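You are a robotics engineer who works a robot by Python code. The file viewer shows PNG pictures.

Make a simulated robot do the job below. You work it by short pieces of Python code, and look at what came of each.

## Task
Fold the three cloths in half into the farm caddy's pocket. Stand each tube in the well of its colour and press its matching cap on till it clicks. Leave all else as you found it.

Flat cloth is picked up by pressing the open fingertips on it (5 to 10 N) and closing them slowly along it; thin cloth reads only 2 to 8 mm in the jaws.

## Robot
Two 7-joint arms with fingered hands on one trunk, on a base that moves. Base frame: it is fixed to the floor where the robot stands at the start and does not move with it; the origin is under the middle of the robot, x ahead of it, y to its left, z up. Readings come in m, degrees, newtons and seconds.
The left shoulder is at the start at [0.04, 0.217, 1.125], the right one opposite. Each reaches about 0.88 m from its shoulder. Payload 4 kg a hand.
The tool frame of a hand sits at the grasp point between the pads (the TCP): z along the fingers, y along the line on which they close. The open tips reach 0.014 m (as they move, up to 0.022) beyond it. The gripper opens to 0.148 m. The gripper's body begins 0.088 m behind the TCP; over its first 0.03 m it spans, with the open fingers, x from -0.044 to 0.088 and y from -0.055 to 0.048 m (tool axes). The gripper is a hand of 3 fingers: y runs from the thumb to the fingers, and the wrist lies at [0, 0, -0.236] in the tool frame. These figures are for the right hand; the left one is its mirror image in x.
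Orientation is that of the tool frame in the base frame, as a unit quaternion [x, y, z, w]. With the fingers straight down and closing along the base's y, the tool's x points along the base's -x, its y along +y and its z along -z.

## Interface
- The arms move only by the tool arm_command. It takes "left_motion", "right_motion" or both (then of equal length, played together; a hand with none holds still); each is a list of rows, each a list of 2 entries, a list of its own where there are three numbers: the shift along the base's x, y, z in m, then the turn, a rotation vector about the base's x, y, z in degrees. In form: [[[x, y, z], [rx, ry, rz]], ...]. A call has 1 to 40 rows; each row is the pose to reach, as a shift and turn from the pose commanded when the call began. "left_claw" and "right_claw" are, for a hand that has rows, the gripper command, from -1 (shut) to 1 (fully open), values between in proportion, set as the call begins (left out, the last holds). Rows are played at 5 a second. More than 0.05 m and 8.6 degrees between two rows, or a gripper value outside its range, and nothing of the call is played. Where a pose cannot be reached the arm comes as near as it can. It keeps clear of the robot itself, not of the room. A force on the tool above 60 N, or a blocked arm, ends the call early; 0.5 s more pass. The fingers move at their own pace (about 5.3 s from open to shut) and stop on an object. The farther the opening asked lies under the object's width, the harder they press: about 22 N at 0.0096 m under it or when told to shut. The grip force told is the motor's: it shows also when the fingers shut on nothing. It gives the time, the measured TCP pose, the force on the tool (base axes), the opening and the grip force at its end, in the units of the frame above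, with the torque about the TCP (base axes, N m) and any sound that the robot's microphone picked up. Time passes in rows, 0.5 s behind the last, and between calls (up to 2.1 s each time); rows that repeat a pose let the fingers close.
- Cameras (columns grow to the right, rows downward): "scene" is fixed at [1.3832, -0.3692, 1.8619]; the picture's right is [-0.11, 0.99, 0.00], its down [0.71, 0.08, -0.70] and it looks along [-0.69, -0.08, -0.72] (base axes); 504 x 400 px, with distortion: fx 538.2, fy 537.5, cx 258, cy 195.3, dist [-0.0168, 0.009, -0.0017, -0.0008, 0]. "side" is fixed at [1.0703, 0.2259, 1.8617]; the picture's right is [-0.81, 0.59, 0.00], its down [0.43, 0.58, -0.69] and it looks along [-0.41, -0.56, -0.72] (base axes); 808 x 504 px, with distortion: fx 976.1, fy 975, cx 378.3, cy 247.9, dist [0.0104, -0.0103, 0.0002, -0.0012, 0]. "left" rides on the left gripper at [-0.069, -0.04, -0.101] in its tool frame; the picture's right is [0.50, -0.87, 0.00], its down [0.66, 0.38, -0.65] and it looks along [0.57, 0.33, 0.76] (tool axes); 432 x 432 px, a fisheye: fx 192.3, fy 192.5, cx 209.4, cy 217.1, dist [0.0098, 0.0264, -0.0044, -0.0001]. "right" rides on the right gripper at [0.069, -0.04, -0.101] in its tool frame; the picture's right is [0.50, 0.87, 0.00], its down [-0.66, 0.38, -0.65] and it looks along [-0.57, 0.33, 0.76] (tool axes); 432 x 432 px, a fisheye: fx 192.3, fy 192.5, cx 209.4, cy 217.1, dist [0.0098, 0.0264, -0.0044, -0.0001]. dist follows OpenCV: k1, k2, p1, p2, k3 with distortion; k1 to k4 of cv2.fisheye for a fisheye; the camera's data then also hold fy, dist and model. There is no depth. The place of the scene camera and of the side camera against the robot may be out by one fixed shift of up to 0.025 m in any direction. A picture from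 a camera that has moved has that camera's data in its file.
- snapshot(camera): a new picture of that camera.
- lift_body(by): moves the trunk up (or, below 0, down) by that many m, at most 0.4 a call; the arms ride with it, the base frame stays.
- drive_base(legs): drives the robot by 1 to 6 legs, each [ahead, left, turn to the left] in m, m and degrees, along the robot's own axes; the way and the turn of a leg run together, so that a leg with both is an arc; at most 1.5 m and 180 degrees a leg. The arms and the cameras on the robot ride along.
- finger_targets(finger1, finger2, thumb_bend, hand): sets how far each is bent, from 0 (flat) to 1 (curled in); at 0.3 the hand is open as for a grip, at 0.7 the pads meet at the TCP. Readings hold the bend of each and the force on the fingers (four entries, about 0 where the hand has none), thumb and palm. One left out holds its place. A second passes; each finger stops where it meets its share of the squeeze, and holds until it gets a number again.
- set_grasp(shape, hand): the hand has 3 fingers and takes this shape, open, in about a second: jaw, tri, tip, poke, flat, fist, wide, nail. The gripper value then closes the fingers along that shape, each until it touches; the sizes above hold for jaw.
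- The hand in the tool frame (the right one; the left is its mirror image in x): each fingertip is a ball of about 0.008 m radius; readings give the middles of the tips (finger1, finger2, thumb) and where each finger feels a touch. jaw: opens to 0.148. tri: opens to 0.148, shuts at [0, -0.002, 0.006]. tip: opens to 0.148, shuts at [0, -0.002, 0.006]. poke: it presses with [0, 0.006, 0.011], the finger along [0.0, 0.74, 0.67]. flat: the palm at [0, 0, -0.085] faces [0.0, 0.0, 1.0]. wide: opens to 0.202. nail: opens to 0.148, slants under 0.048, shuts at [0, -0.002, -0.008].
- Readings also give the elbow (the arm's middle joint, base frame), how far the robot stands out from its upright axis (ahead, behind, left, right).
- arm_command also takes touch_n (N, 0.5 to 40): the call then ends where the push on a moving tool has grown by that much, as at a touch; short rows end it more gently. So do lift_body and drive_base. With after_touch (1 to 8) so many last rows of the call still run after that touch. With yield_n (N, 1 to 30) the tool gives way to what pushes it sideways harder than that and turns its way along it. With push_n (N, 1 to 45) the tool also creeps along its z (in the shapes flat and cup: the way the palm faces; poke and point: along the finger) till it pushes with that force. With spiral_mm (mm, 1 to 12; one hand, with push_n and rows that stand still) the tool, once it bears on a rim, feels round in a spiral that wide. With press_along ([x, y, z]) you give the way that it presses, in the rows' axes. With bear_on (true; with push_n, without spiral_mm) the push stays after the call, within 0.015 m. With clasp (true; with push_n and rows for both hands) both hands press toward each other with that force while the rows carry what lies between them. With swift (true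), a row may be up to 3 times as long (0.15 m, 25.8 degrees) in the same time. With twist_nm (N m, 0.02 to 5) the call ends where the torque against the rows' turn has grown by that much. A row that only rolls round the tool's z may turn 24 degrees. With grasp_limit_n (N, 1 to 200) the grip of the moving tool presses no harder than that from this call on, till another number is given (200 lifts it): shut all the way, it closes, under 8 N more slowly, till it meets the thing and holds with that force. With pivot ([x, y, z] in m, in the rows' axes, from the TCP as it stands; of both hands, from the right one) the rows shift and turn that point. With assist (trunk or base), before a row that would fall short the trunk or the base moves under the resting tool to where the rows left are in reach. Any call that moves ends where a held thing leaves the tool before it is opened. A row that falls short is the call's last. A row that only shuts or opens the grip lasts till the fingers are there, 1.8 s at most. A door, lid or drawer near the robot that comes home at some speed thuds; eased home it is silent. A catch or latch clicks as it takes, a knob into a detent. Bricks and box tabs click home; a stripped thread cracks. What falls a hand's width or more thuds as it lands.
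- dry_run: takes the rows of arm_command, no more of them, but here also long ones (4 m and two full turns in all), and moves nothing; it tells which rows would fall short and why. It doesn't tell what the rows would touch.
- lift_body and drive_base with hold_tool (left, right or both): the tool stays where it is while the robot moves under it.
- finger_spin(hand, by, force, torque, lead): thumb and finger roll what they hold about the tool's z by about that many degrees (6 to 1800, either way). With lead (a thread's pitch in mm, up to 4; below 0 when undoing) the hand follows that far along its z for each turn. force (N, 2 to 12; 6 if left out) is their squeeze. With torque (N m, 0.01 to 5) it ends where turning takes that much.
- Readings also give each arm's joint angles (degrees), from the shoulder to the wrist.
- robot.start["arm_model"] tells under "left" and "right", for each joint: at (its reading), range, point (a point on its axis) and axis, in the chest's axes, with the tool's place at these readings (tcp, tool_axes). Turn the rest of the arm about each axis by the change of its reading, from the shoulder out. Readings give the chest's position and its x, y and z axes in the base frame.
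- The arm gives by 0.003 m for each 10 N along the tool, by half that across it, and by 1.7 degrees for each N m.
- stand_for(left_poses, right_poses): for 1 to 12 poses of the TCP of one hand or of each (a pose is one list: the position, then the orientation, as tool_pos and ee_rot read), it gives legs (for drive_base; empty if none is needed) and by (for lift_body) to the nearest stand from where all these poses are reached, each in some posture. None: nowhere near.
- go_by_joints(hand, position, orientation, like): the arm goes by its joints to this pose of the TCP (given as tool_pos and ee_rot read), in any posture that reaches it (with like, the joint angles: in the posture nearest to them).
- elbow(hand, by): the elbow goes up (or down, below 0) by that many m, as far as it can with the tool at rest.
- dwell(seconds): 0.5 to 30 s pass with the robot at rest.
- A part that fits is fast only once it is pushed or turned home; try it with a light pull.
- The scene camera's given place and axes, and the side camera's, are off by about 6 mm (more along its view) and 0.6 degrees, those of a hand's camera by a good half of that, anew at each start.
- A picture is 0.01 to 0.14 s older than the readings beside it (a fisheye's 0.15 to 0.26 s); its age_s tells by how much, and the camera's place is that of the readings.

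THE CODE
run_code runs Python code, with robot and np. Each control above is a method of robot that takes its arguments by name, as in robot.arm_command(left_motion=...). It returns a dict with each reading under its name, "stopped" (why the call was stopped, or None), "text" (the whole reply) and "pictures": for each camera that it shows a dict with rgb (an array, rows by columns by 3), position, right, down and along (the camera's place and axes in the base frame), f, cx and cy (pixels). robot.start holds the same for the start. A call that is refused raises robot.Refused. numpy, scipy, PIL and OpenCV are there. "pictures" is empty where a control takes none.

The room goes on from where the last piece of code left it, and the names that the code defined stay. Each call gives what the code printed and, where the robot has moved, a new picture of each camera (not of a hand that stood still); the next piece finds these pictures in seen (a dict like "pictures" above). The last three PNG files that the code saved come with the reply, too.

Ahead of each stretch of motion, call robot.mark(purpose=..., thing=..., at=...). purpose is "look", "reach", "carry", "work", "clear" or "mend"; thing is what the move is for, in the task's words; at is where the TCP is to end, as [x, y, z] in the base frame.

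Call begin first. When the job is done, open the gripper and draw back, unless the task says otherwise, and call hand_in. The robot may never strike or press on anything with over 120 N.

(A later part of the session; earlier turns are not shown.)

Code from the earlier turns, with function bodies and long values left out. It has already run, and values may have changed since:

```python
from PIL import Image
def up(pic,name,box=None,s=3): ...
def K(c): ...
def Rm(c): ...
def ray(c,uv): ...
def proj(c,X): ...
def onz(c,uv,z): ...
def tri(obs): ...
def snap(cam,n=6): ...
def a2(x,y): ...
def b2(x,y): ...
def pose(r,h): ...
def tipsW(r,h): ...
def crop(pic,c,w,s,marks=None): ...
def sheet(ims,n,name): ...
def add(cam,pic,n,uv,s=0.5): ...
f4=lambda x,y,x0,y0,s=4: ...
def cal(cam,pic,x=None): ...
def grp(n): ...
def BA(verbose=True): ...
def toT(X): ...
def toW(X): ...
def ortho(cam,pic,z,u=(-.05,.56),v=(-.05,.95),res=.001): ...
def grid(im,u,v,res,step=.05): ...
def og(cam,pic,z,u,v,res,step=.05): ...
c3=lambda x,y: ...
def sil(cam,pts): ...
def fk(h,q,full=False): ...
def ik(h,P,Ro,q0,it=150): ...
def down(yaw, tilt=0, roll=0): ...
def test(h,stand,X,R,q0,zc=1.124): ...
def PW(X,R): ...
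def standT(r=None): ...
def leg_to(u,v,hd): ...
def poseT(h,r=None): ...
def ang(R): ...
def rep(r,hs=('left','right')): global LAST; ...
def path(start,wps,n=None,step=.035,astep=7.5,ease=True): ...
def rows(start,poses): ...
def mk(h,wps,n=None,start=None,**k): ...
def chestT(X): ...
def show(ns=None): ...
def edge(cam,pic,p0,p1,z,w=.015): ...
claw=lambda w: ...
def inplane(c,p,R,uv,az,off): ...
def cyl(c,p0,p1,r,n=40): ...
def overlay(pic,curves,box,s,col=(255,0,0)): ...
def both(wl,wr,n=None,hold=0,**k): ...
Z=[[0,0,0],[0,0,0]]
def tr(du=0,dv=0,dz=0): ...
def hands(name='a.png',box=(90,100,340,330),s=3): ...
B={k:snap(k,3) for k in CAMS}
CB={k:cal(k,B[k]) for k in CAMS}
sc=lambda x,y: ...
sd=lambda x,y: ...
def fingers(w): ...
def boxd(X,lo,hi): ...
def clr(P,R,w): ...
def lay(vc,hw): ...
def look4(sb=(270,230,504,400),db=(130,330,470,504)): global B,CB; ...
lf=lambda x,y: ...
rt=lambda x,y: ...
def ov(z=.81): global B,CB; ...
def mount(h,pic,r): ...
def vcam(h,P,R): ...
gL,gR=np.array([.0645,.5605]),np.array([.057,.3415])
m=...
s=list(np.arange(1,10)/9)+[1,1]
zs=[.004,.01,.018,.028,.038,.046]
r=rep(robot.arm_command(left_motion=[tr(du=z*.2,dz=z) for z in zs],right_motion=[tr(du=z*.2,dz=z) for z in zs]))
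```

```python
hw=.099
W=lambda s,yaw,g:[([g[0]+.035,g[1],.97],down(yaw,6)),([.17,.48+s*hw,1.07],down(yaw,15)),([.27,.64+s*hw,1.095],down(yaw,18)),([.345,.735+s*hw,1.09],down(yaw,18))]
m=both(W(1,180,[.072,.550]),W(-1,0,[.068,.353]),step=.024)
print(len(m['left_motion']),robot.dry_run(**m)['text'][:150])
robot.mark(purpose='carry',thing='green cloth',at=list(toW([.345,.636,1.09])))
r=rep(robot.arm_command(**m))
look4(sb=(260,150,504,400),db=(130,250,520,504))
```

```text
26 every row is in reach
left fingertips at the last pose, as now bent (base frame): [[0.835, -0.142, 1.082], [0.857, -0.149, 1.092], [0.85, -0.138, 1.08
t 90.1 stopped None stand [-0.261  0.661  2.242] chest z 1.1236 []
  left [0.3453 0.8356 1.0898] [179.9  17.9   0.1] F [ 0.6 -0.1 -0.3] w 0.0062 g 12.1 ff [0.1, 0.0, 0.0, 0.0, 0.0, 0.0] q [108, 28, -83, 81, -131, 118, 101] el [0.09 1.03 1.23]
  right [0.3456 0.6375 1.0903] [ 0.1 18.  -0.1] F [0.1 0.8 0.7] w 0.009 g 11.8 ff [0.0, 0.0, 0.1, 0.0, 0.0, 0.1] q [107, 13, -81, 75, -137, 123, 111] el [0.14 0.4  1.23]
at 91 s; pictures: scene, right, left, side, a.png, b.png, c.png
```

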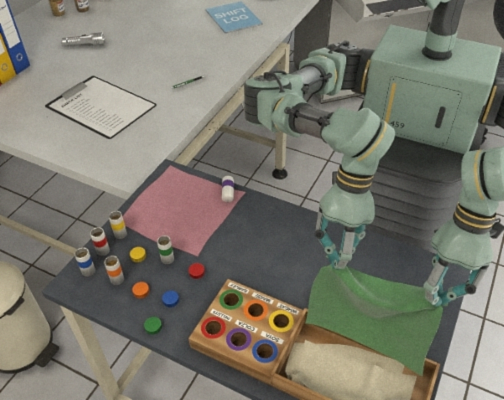

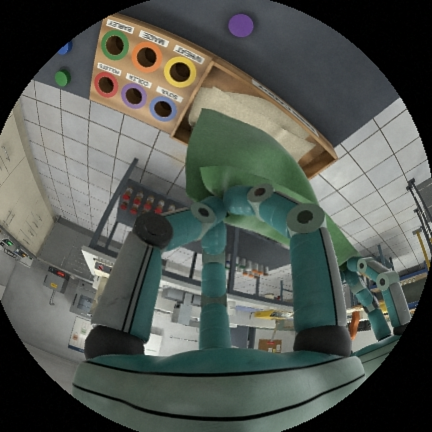

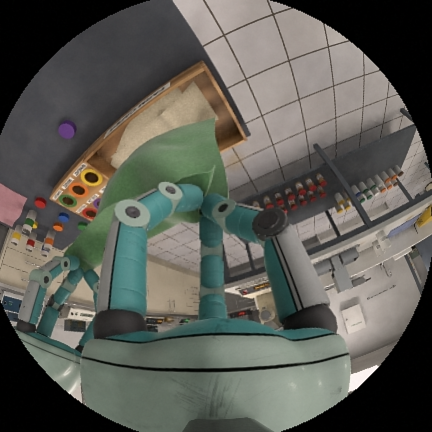

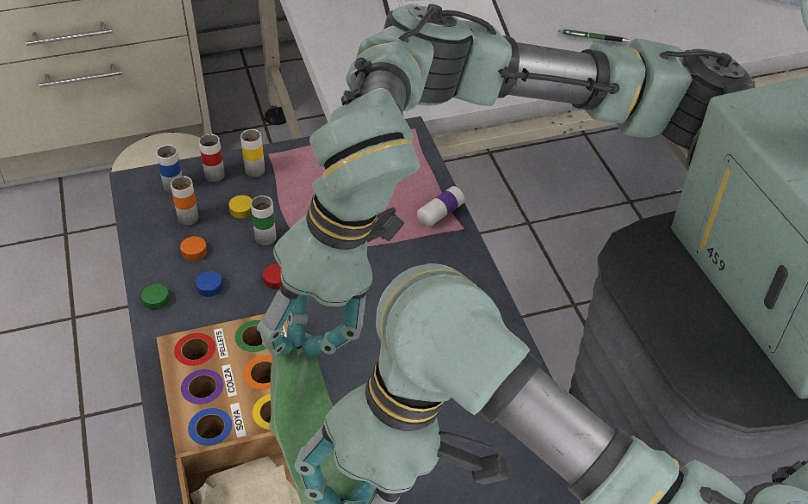

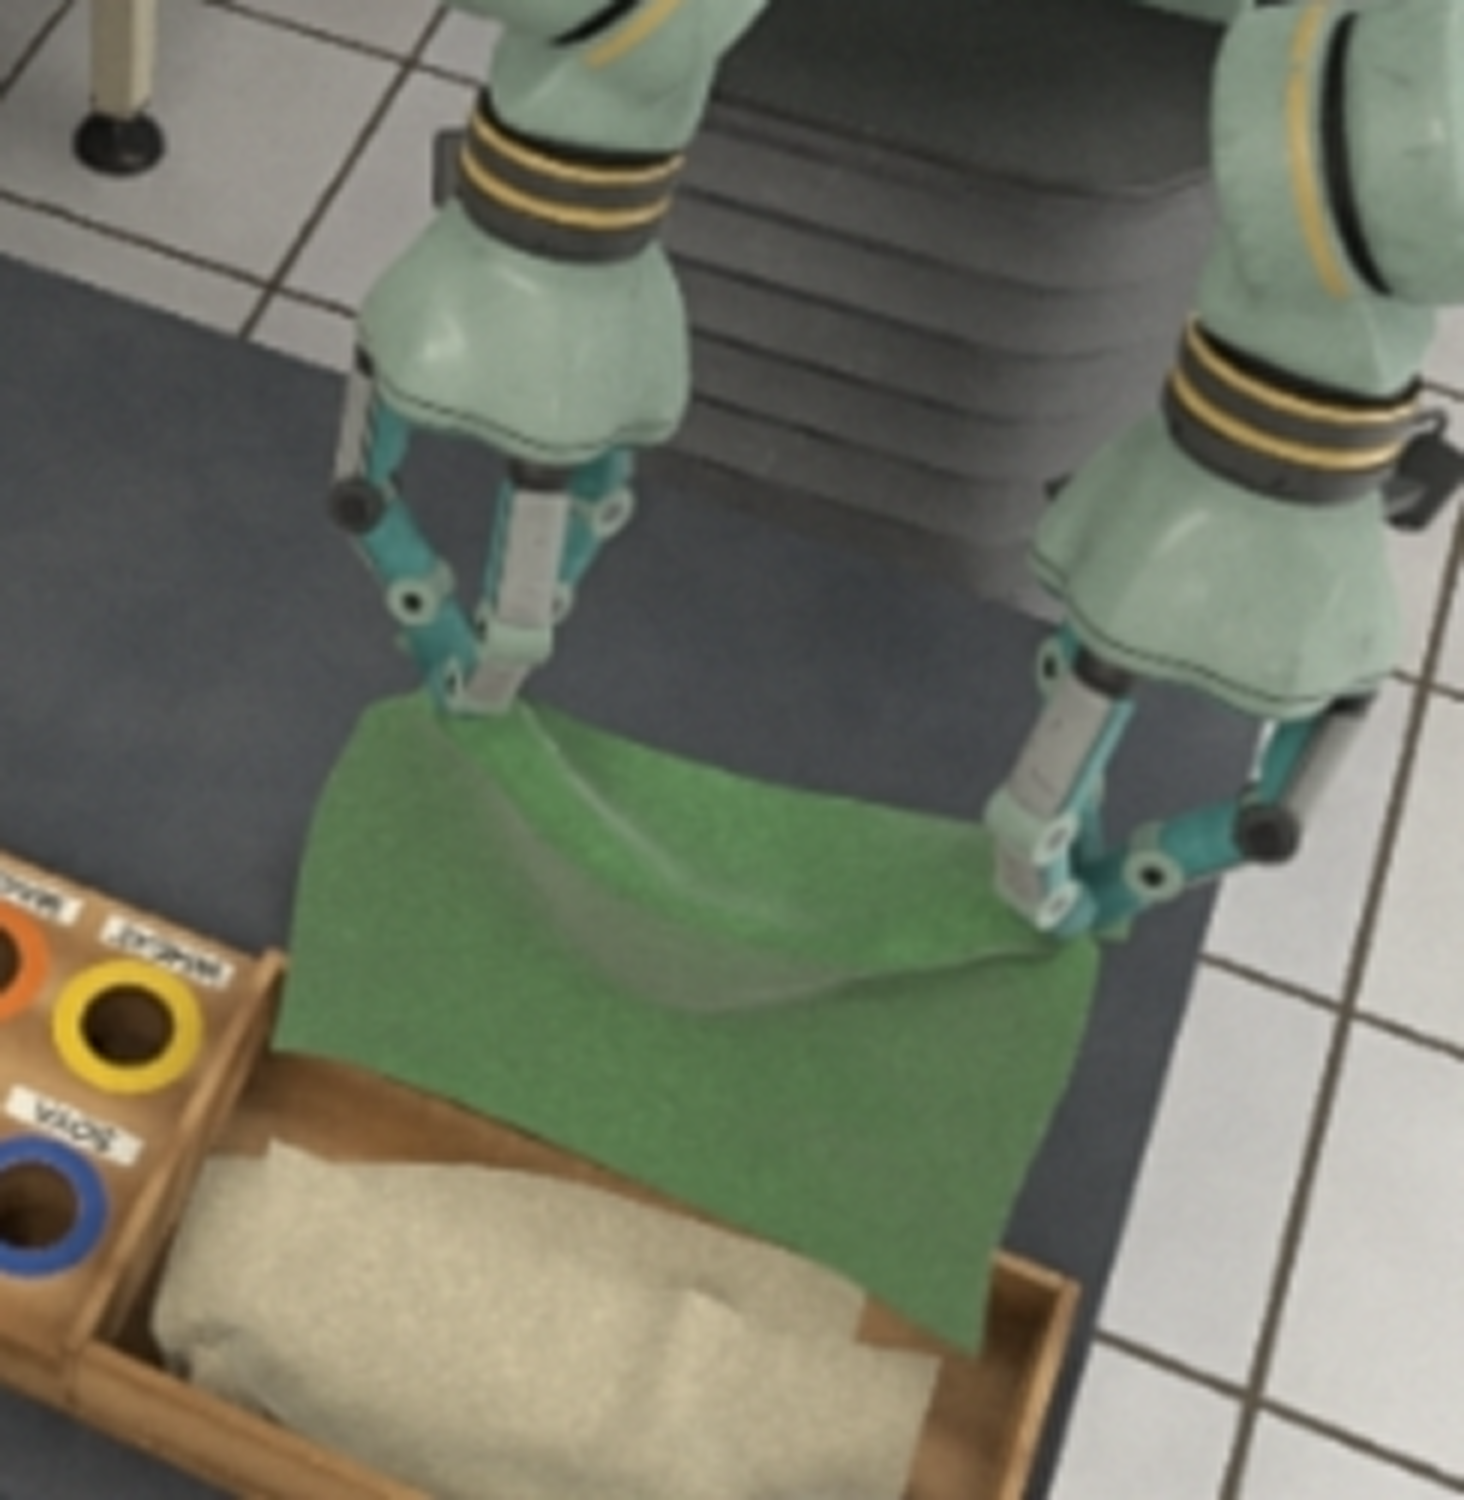

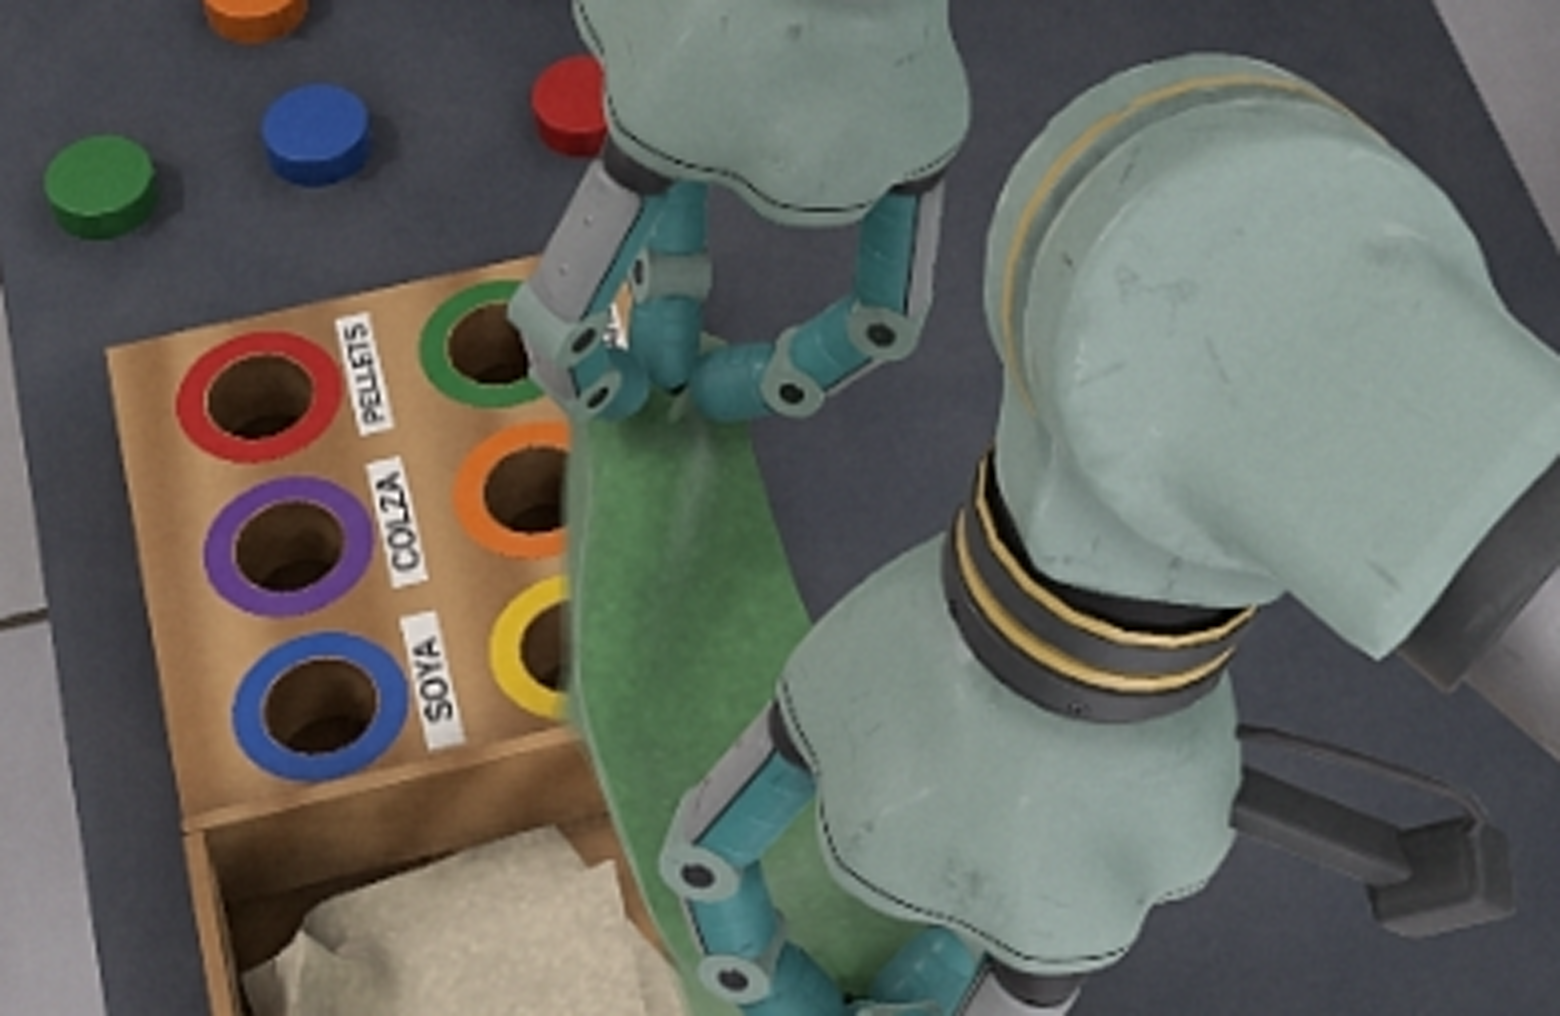

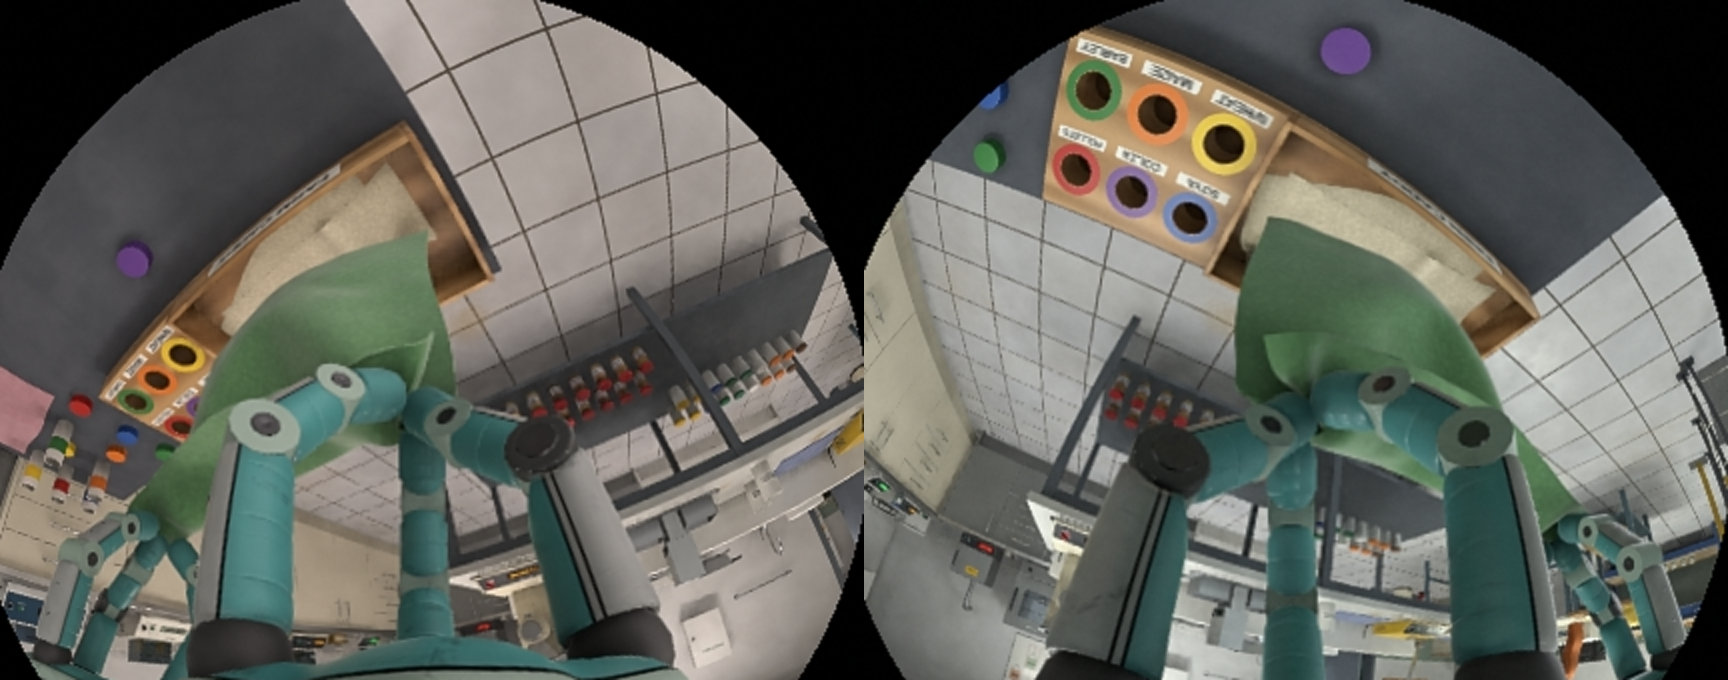

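```python
look4(sb=(280,230,480,400),db=(130,250,520,504))
u,v=(.31,.50),(.56,.90)
Image.fromarray(np.vstack([og('right',B['right'],.81,u,v,.0004),og('left',B['left'],.81,u,v,.0004)])).save('b.png')
H1=dict(B)
```

```text
at 94 s; pictures: a.png, c.png, b.png
```

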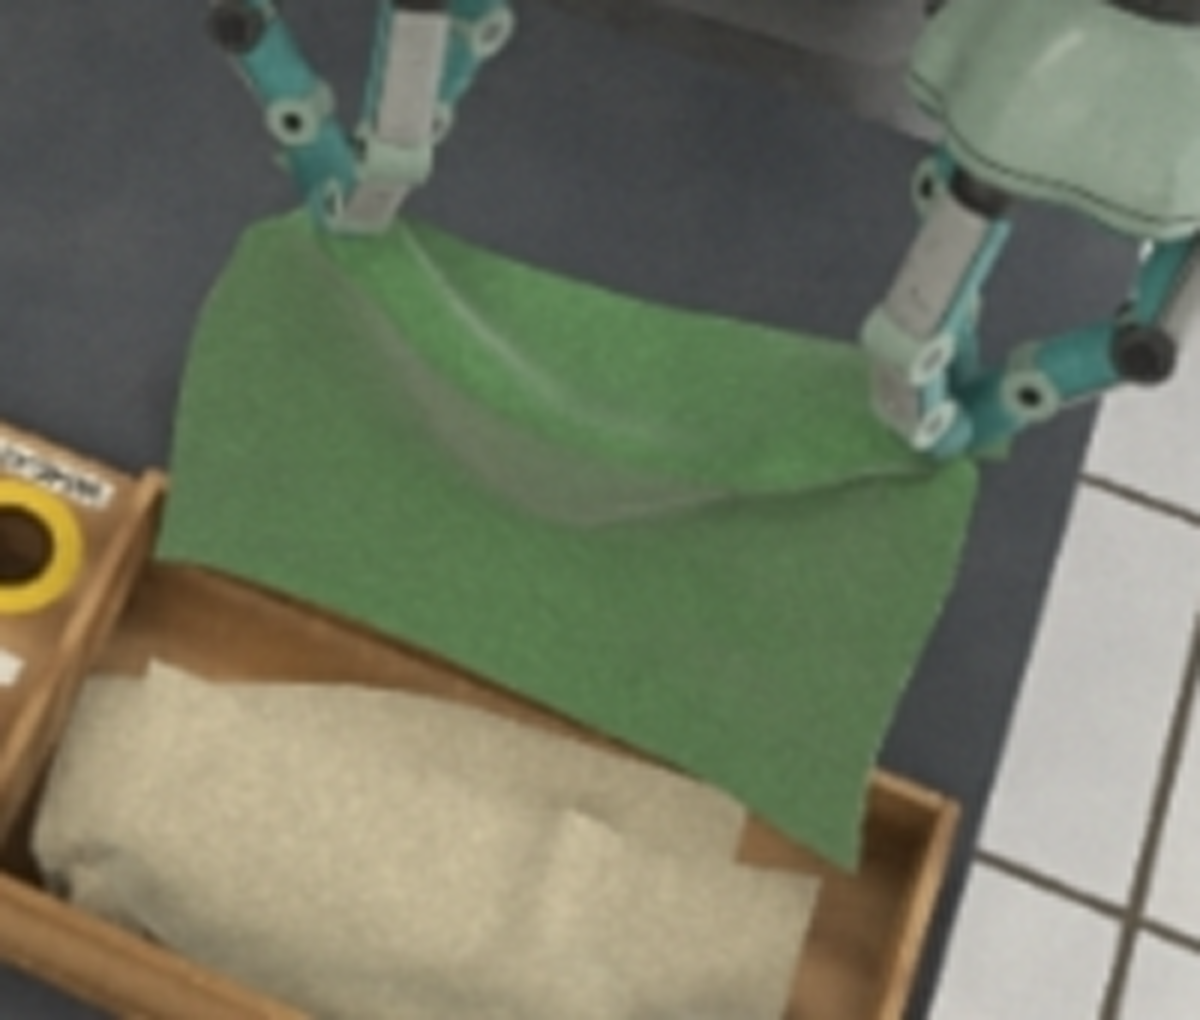

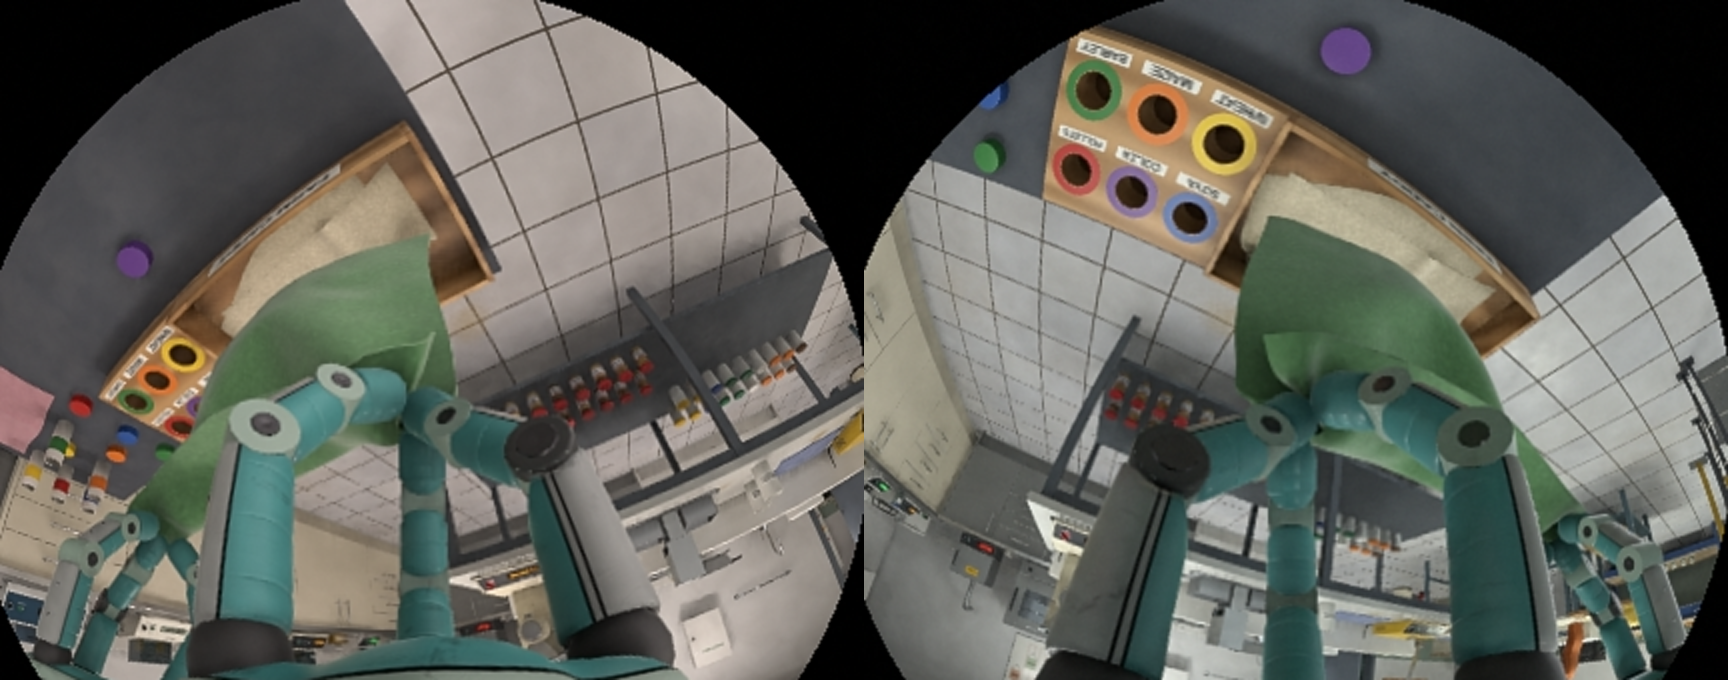

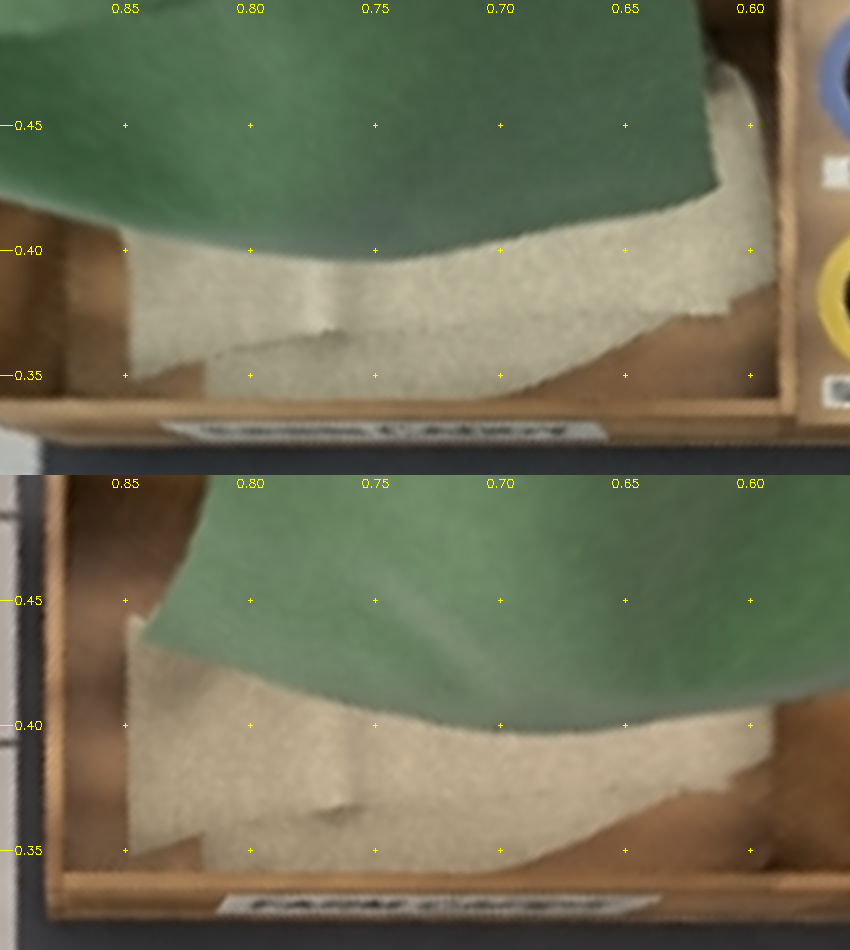

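```python
sc=lambda x,y:(CB['scene'],f4(x,y,280,230,6))
for n,o in {'low R':[sc(154,557),rt(1268,216)],'low L':[sc(856,876),lf(429,236)],'flap L':[sc(1008,458),lf(434,331)]}.items():
    X,e=tri(o);print(n,toT(X),e)
for p in [(300,598),(500,685),(700,780)]:
    print([toT(onz(*sc(*p),z)).round(3) for z in(.86,.87,.88)])
```

```text
low R [0.3828 0.6088 0.8972] [0.28, 0.39]
low L [0.3904 0.8521 0.8978] [0.78, 0.9]
flap L [0.3376 0.8484 1.0607] [0.15, 0.33]
[array([0.353, 0.655, 0.86 ]), array([0.359, 0.656, 0.87 ]), array([0.365, 0.657, 0.88 ])]
[array([0.355, 0.728, 0.86 ]), array([0.36 , 0.729, 0.87 ]), array([0.366, 0.73 , 0.88 ])]
[array([0.358, 0.8  , 0.86 ]), array([0.364, 0.8  , 0.87 ]), array([0.37, 0.8 , 0.88])]
at 94 s; pictures: none, as the robot has not moved
```

```python
vc=.738
W=lambda s,yaw:[([.322,vc+s*.103,1.05],down(yaw,16)),([.322,vc+s*.104,1.012],down(yaw,16)),([.35,vc+s*.104,.985],down(yaw,16)),([.435,vc+s*.104,.905],down(yaw,16))]
m=both(W(1,180),W(-1,0),step=.014)
print(len(m['left_motion']),robot.dry_run(**m)['text'][:150])
robot.mark(purpose='work',thing='green cloth',at=list(toW([.435,.634,.905])))
r=rep(robot.arm_command(**m))
ov(.812)
up(B['scene'],'b.png',(260,230,480,400),6)
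Image.fromarray(np.hstack([overlay(B['left'],[],(0,0,432,340),2),overlay(B['right'],[],(0,0,432,340),2)])).save('c.png')
```

```text
20 every row is in reach
left fingertips at the last pose, as now bent (base frame): [[0.921, -0.167, 0.898], [0.943, -0.174, 0.905], [0.936, -0.164, 0.9
t 101.3 stopped None stand [-0.261  0.661  2.242] chest z 1.1236 []
  left [0.435  0.8405 0.9048] [179.9  16.2  -0. ] F [0.1 0.  0.9] w 0.0062 g 12.0 ff [0.0, 0.0, 0.1, 0.0, 0.1, 0.0] q [88, 20, -83, 59, -135, 98, 98] el [0.12 0.98 1.12]
  right [0.4345 0.6341 0.9044] [ 0.1 16.1 -0.1] F [0.9 0.8 0.5] w 0.009 g 12.4 ff [0.0, 0.0, 0.0, 0.0, 0.0, 0.1] q [88, 6, -82, 53, -140, 101, 107] el [0.16 0.45 1.11]
at 102 s; pictures: scene, right, left, side, a.png, b.png, c.png
```

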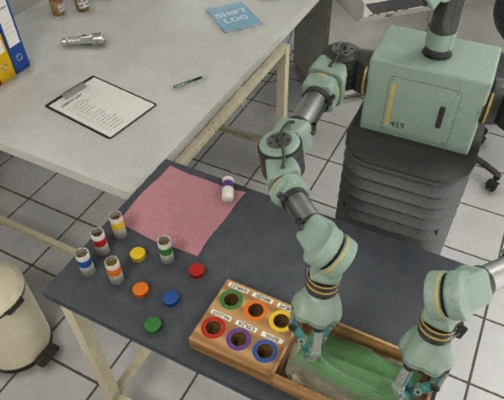

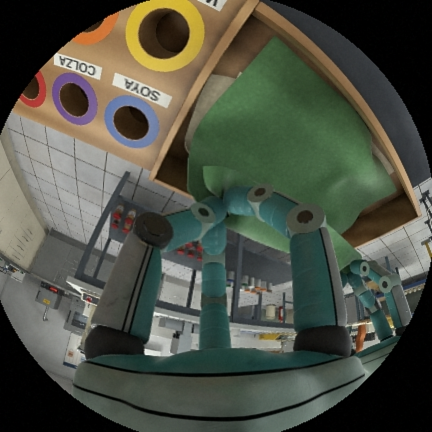

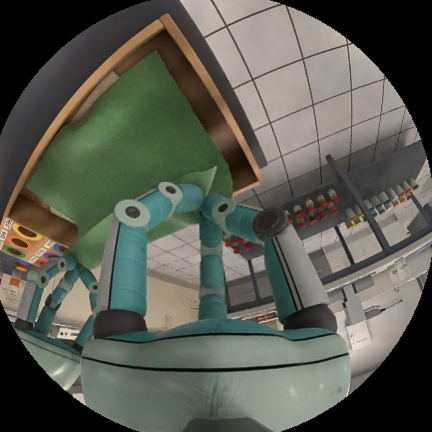

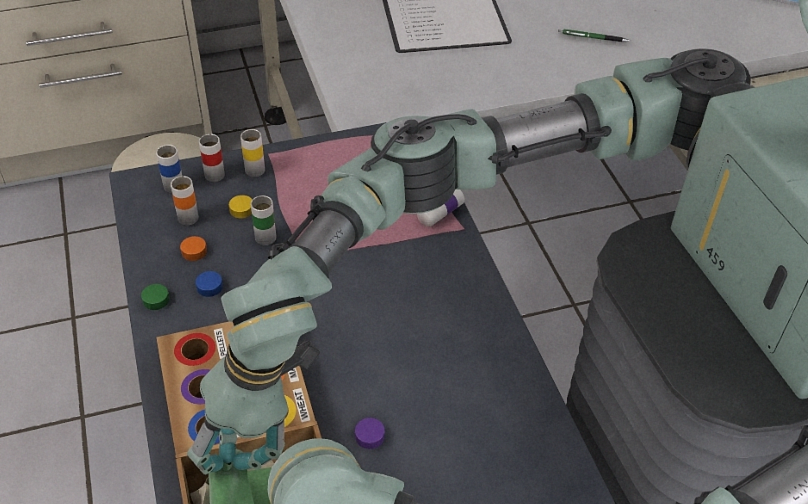

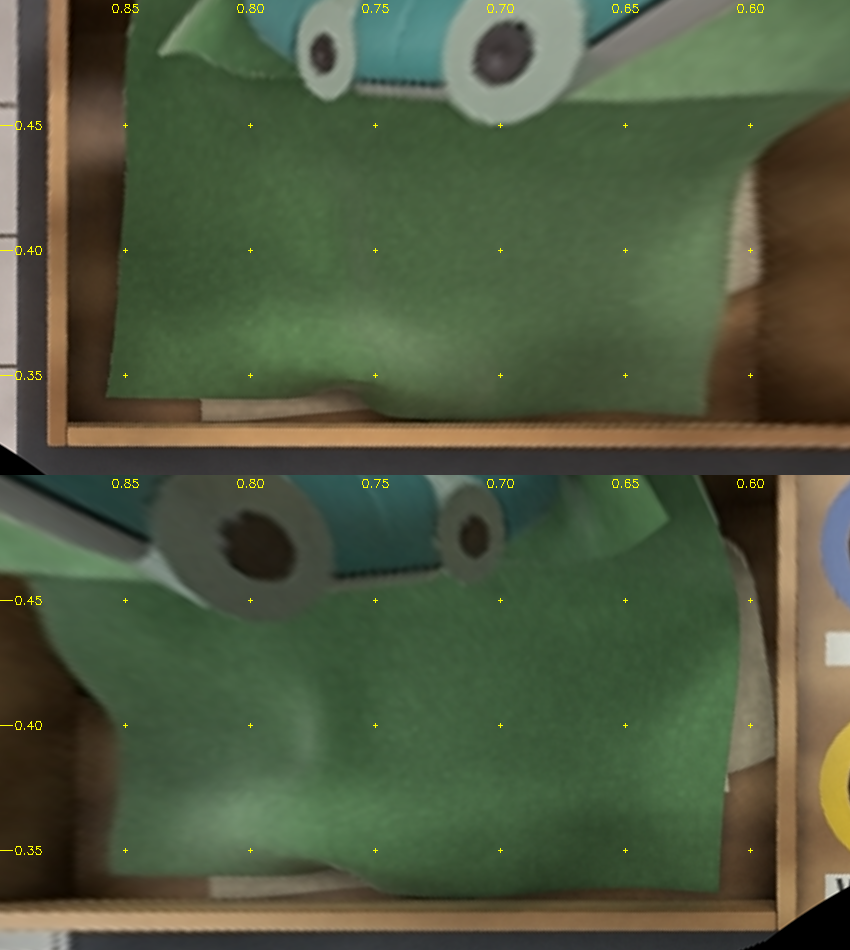

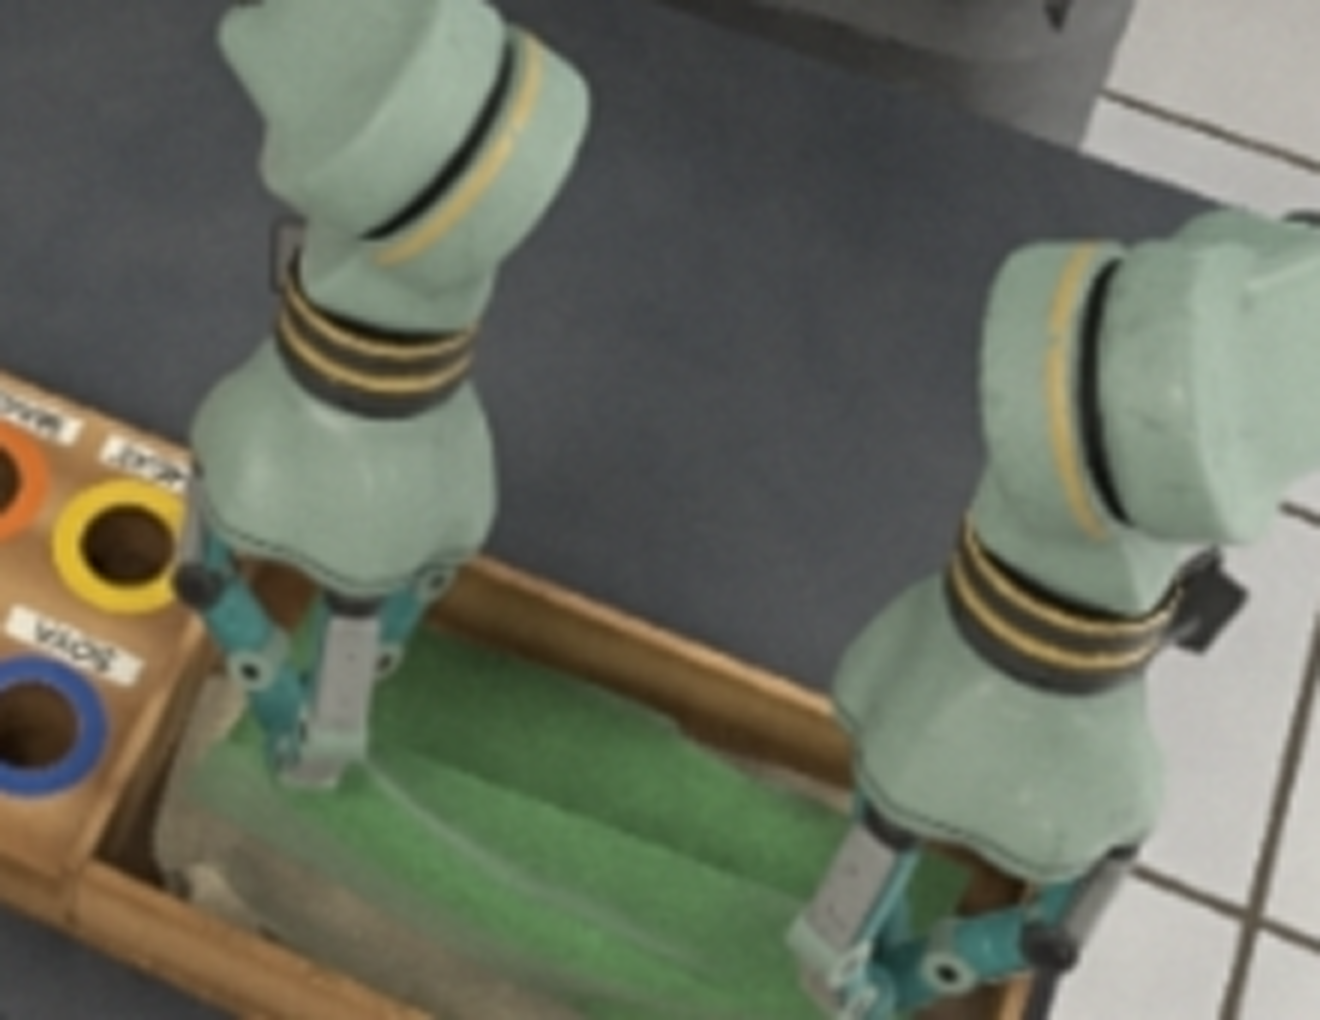

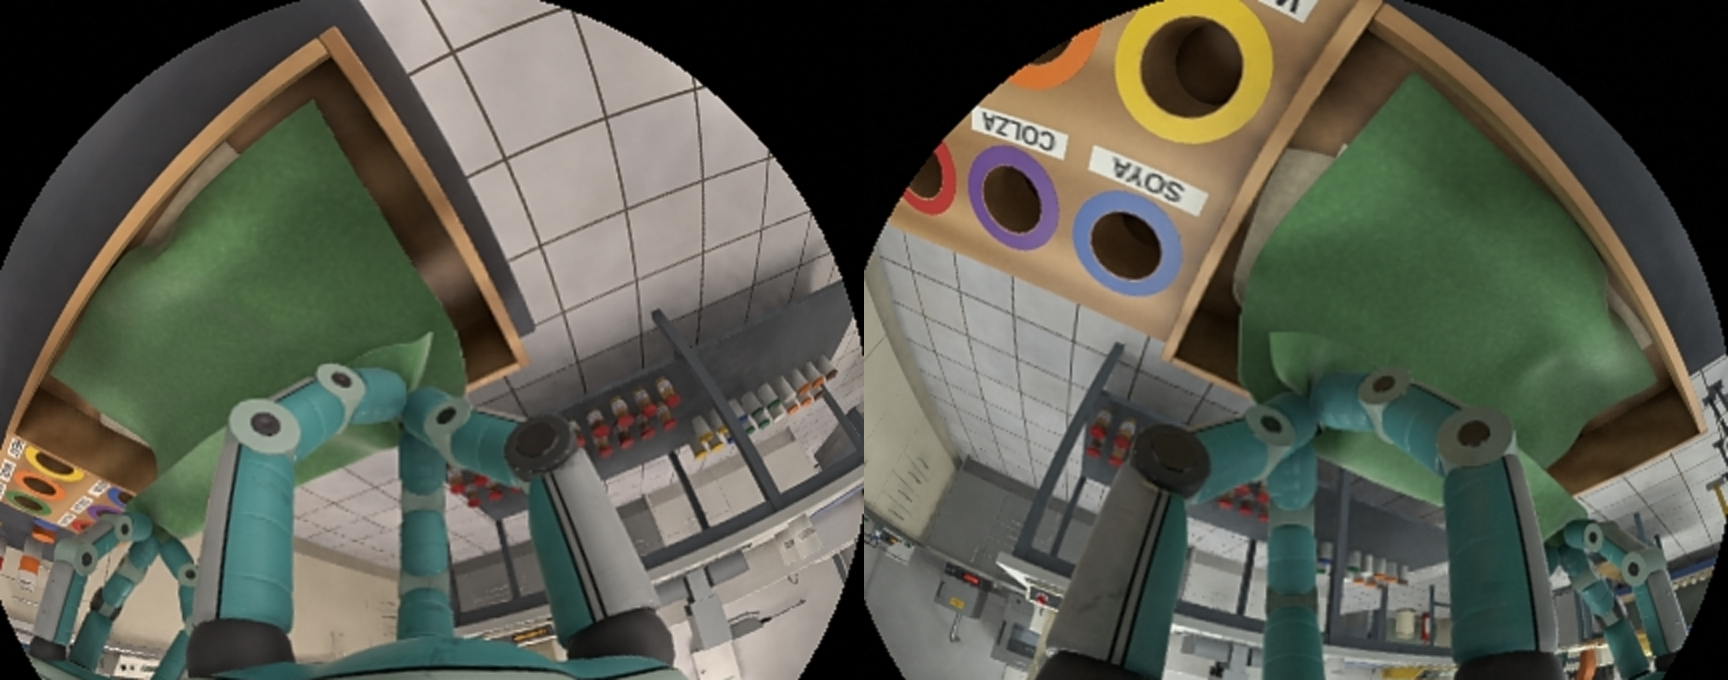

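```python
for u,z,t in [(.372,.855,4),(.368,.858,3),(.375,.85,3)]: print(clr([u,.633,z],down(0,t),.03),clr([u,.839,z],down(180,t),.03))
vc=.736
W=lambda s,yaw:[([.405,vc+s*.103,.882],down(yaw,10)),([.372,vc+s*.103,.862],down(yaw,3))]
m=both(W(1,180),W(-1,0),step=.011)
print(len(m['left_motion']),robot.dry_run(**m)['text'][:150])
robot.mark(purpose='work',thing='green cloth',at=list(toW([.372,.633,.862])))
r=rep(robot.arm_command(**m))
def lk(z=.812):
    ov(z)
    up(B['scene'],'b.png',(260,270,480,400),6)
    Image.fromarray(np.hstack([overlay(B['left'],[],(0,0,432,340),2),overlay(B['right'],[],(0,0,432,340),2)])).save('c.png')
lk()
```

```text
{'near': 0.008, 'far': 0.075, 'R': 0.01, 'L': 0.213, 'floor': 0.033} {'near': 0.008, 'far': 0.075, 'R': 0.217, 'L': 0.007, 'floor': 0.033}
{'near': 0.008, 'far': 0.079, 'R': 0.012, 'L': 0.214, 'floor': 0.036} {'near': 0.008, 'far': 0.079, 'R': 0.218, 'L': 0.008, 'floor': 0.036}
{'near': 0.007, 'far': 0.07, 'R': 0.008, 'L': 0.212, 'floor': 0.028} {'near': 0.007, 'far': 0.07, 'R': 0.216, 'L': 0.005, 'floor': 0.028}
8 every row is in reach
left fingertips at the last pose, as now bent (base frame): [[0.86, -0.146, 0.858], [0.883, -0.153, 0.86], [0.875, -0.143, 0.858
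t 106.7 stopped None stand [-0.261  0.661  2.242] chest z 1.1236 []
  left [0.3729 0.8385 0.8623] [-179.8    2.9    0.1] F [ 0.  -0.4  0.3] w 0.0062 g 12.2 ff [0.1, 0.0, 0.0, 0.0, 0.0, 0.0] q [86, 21, -86, 63, -130, 107, 96] el [0.12 0.99 1.1 ]
  right [0.3714 0.6313 0.863 ] [0.1 2.7 0.3] F [0.4 0.7 1. ] w 0.009 g 12.1 ff [0.0, 0.1, 0.0, 0.0, 0.1, 0.0] q [85, 8, -83, 57, -135, 110, 105] el [0.16 0.43 1.1 ]
at 108 s; pictures: scene, right, left, side, a.png, b.png, c.png
```

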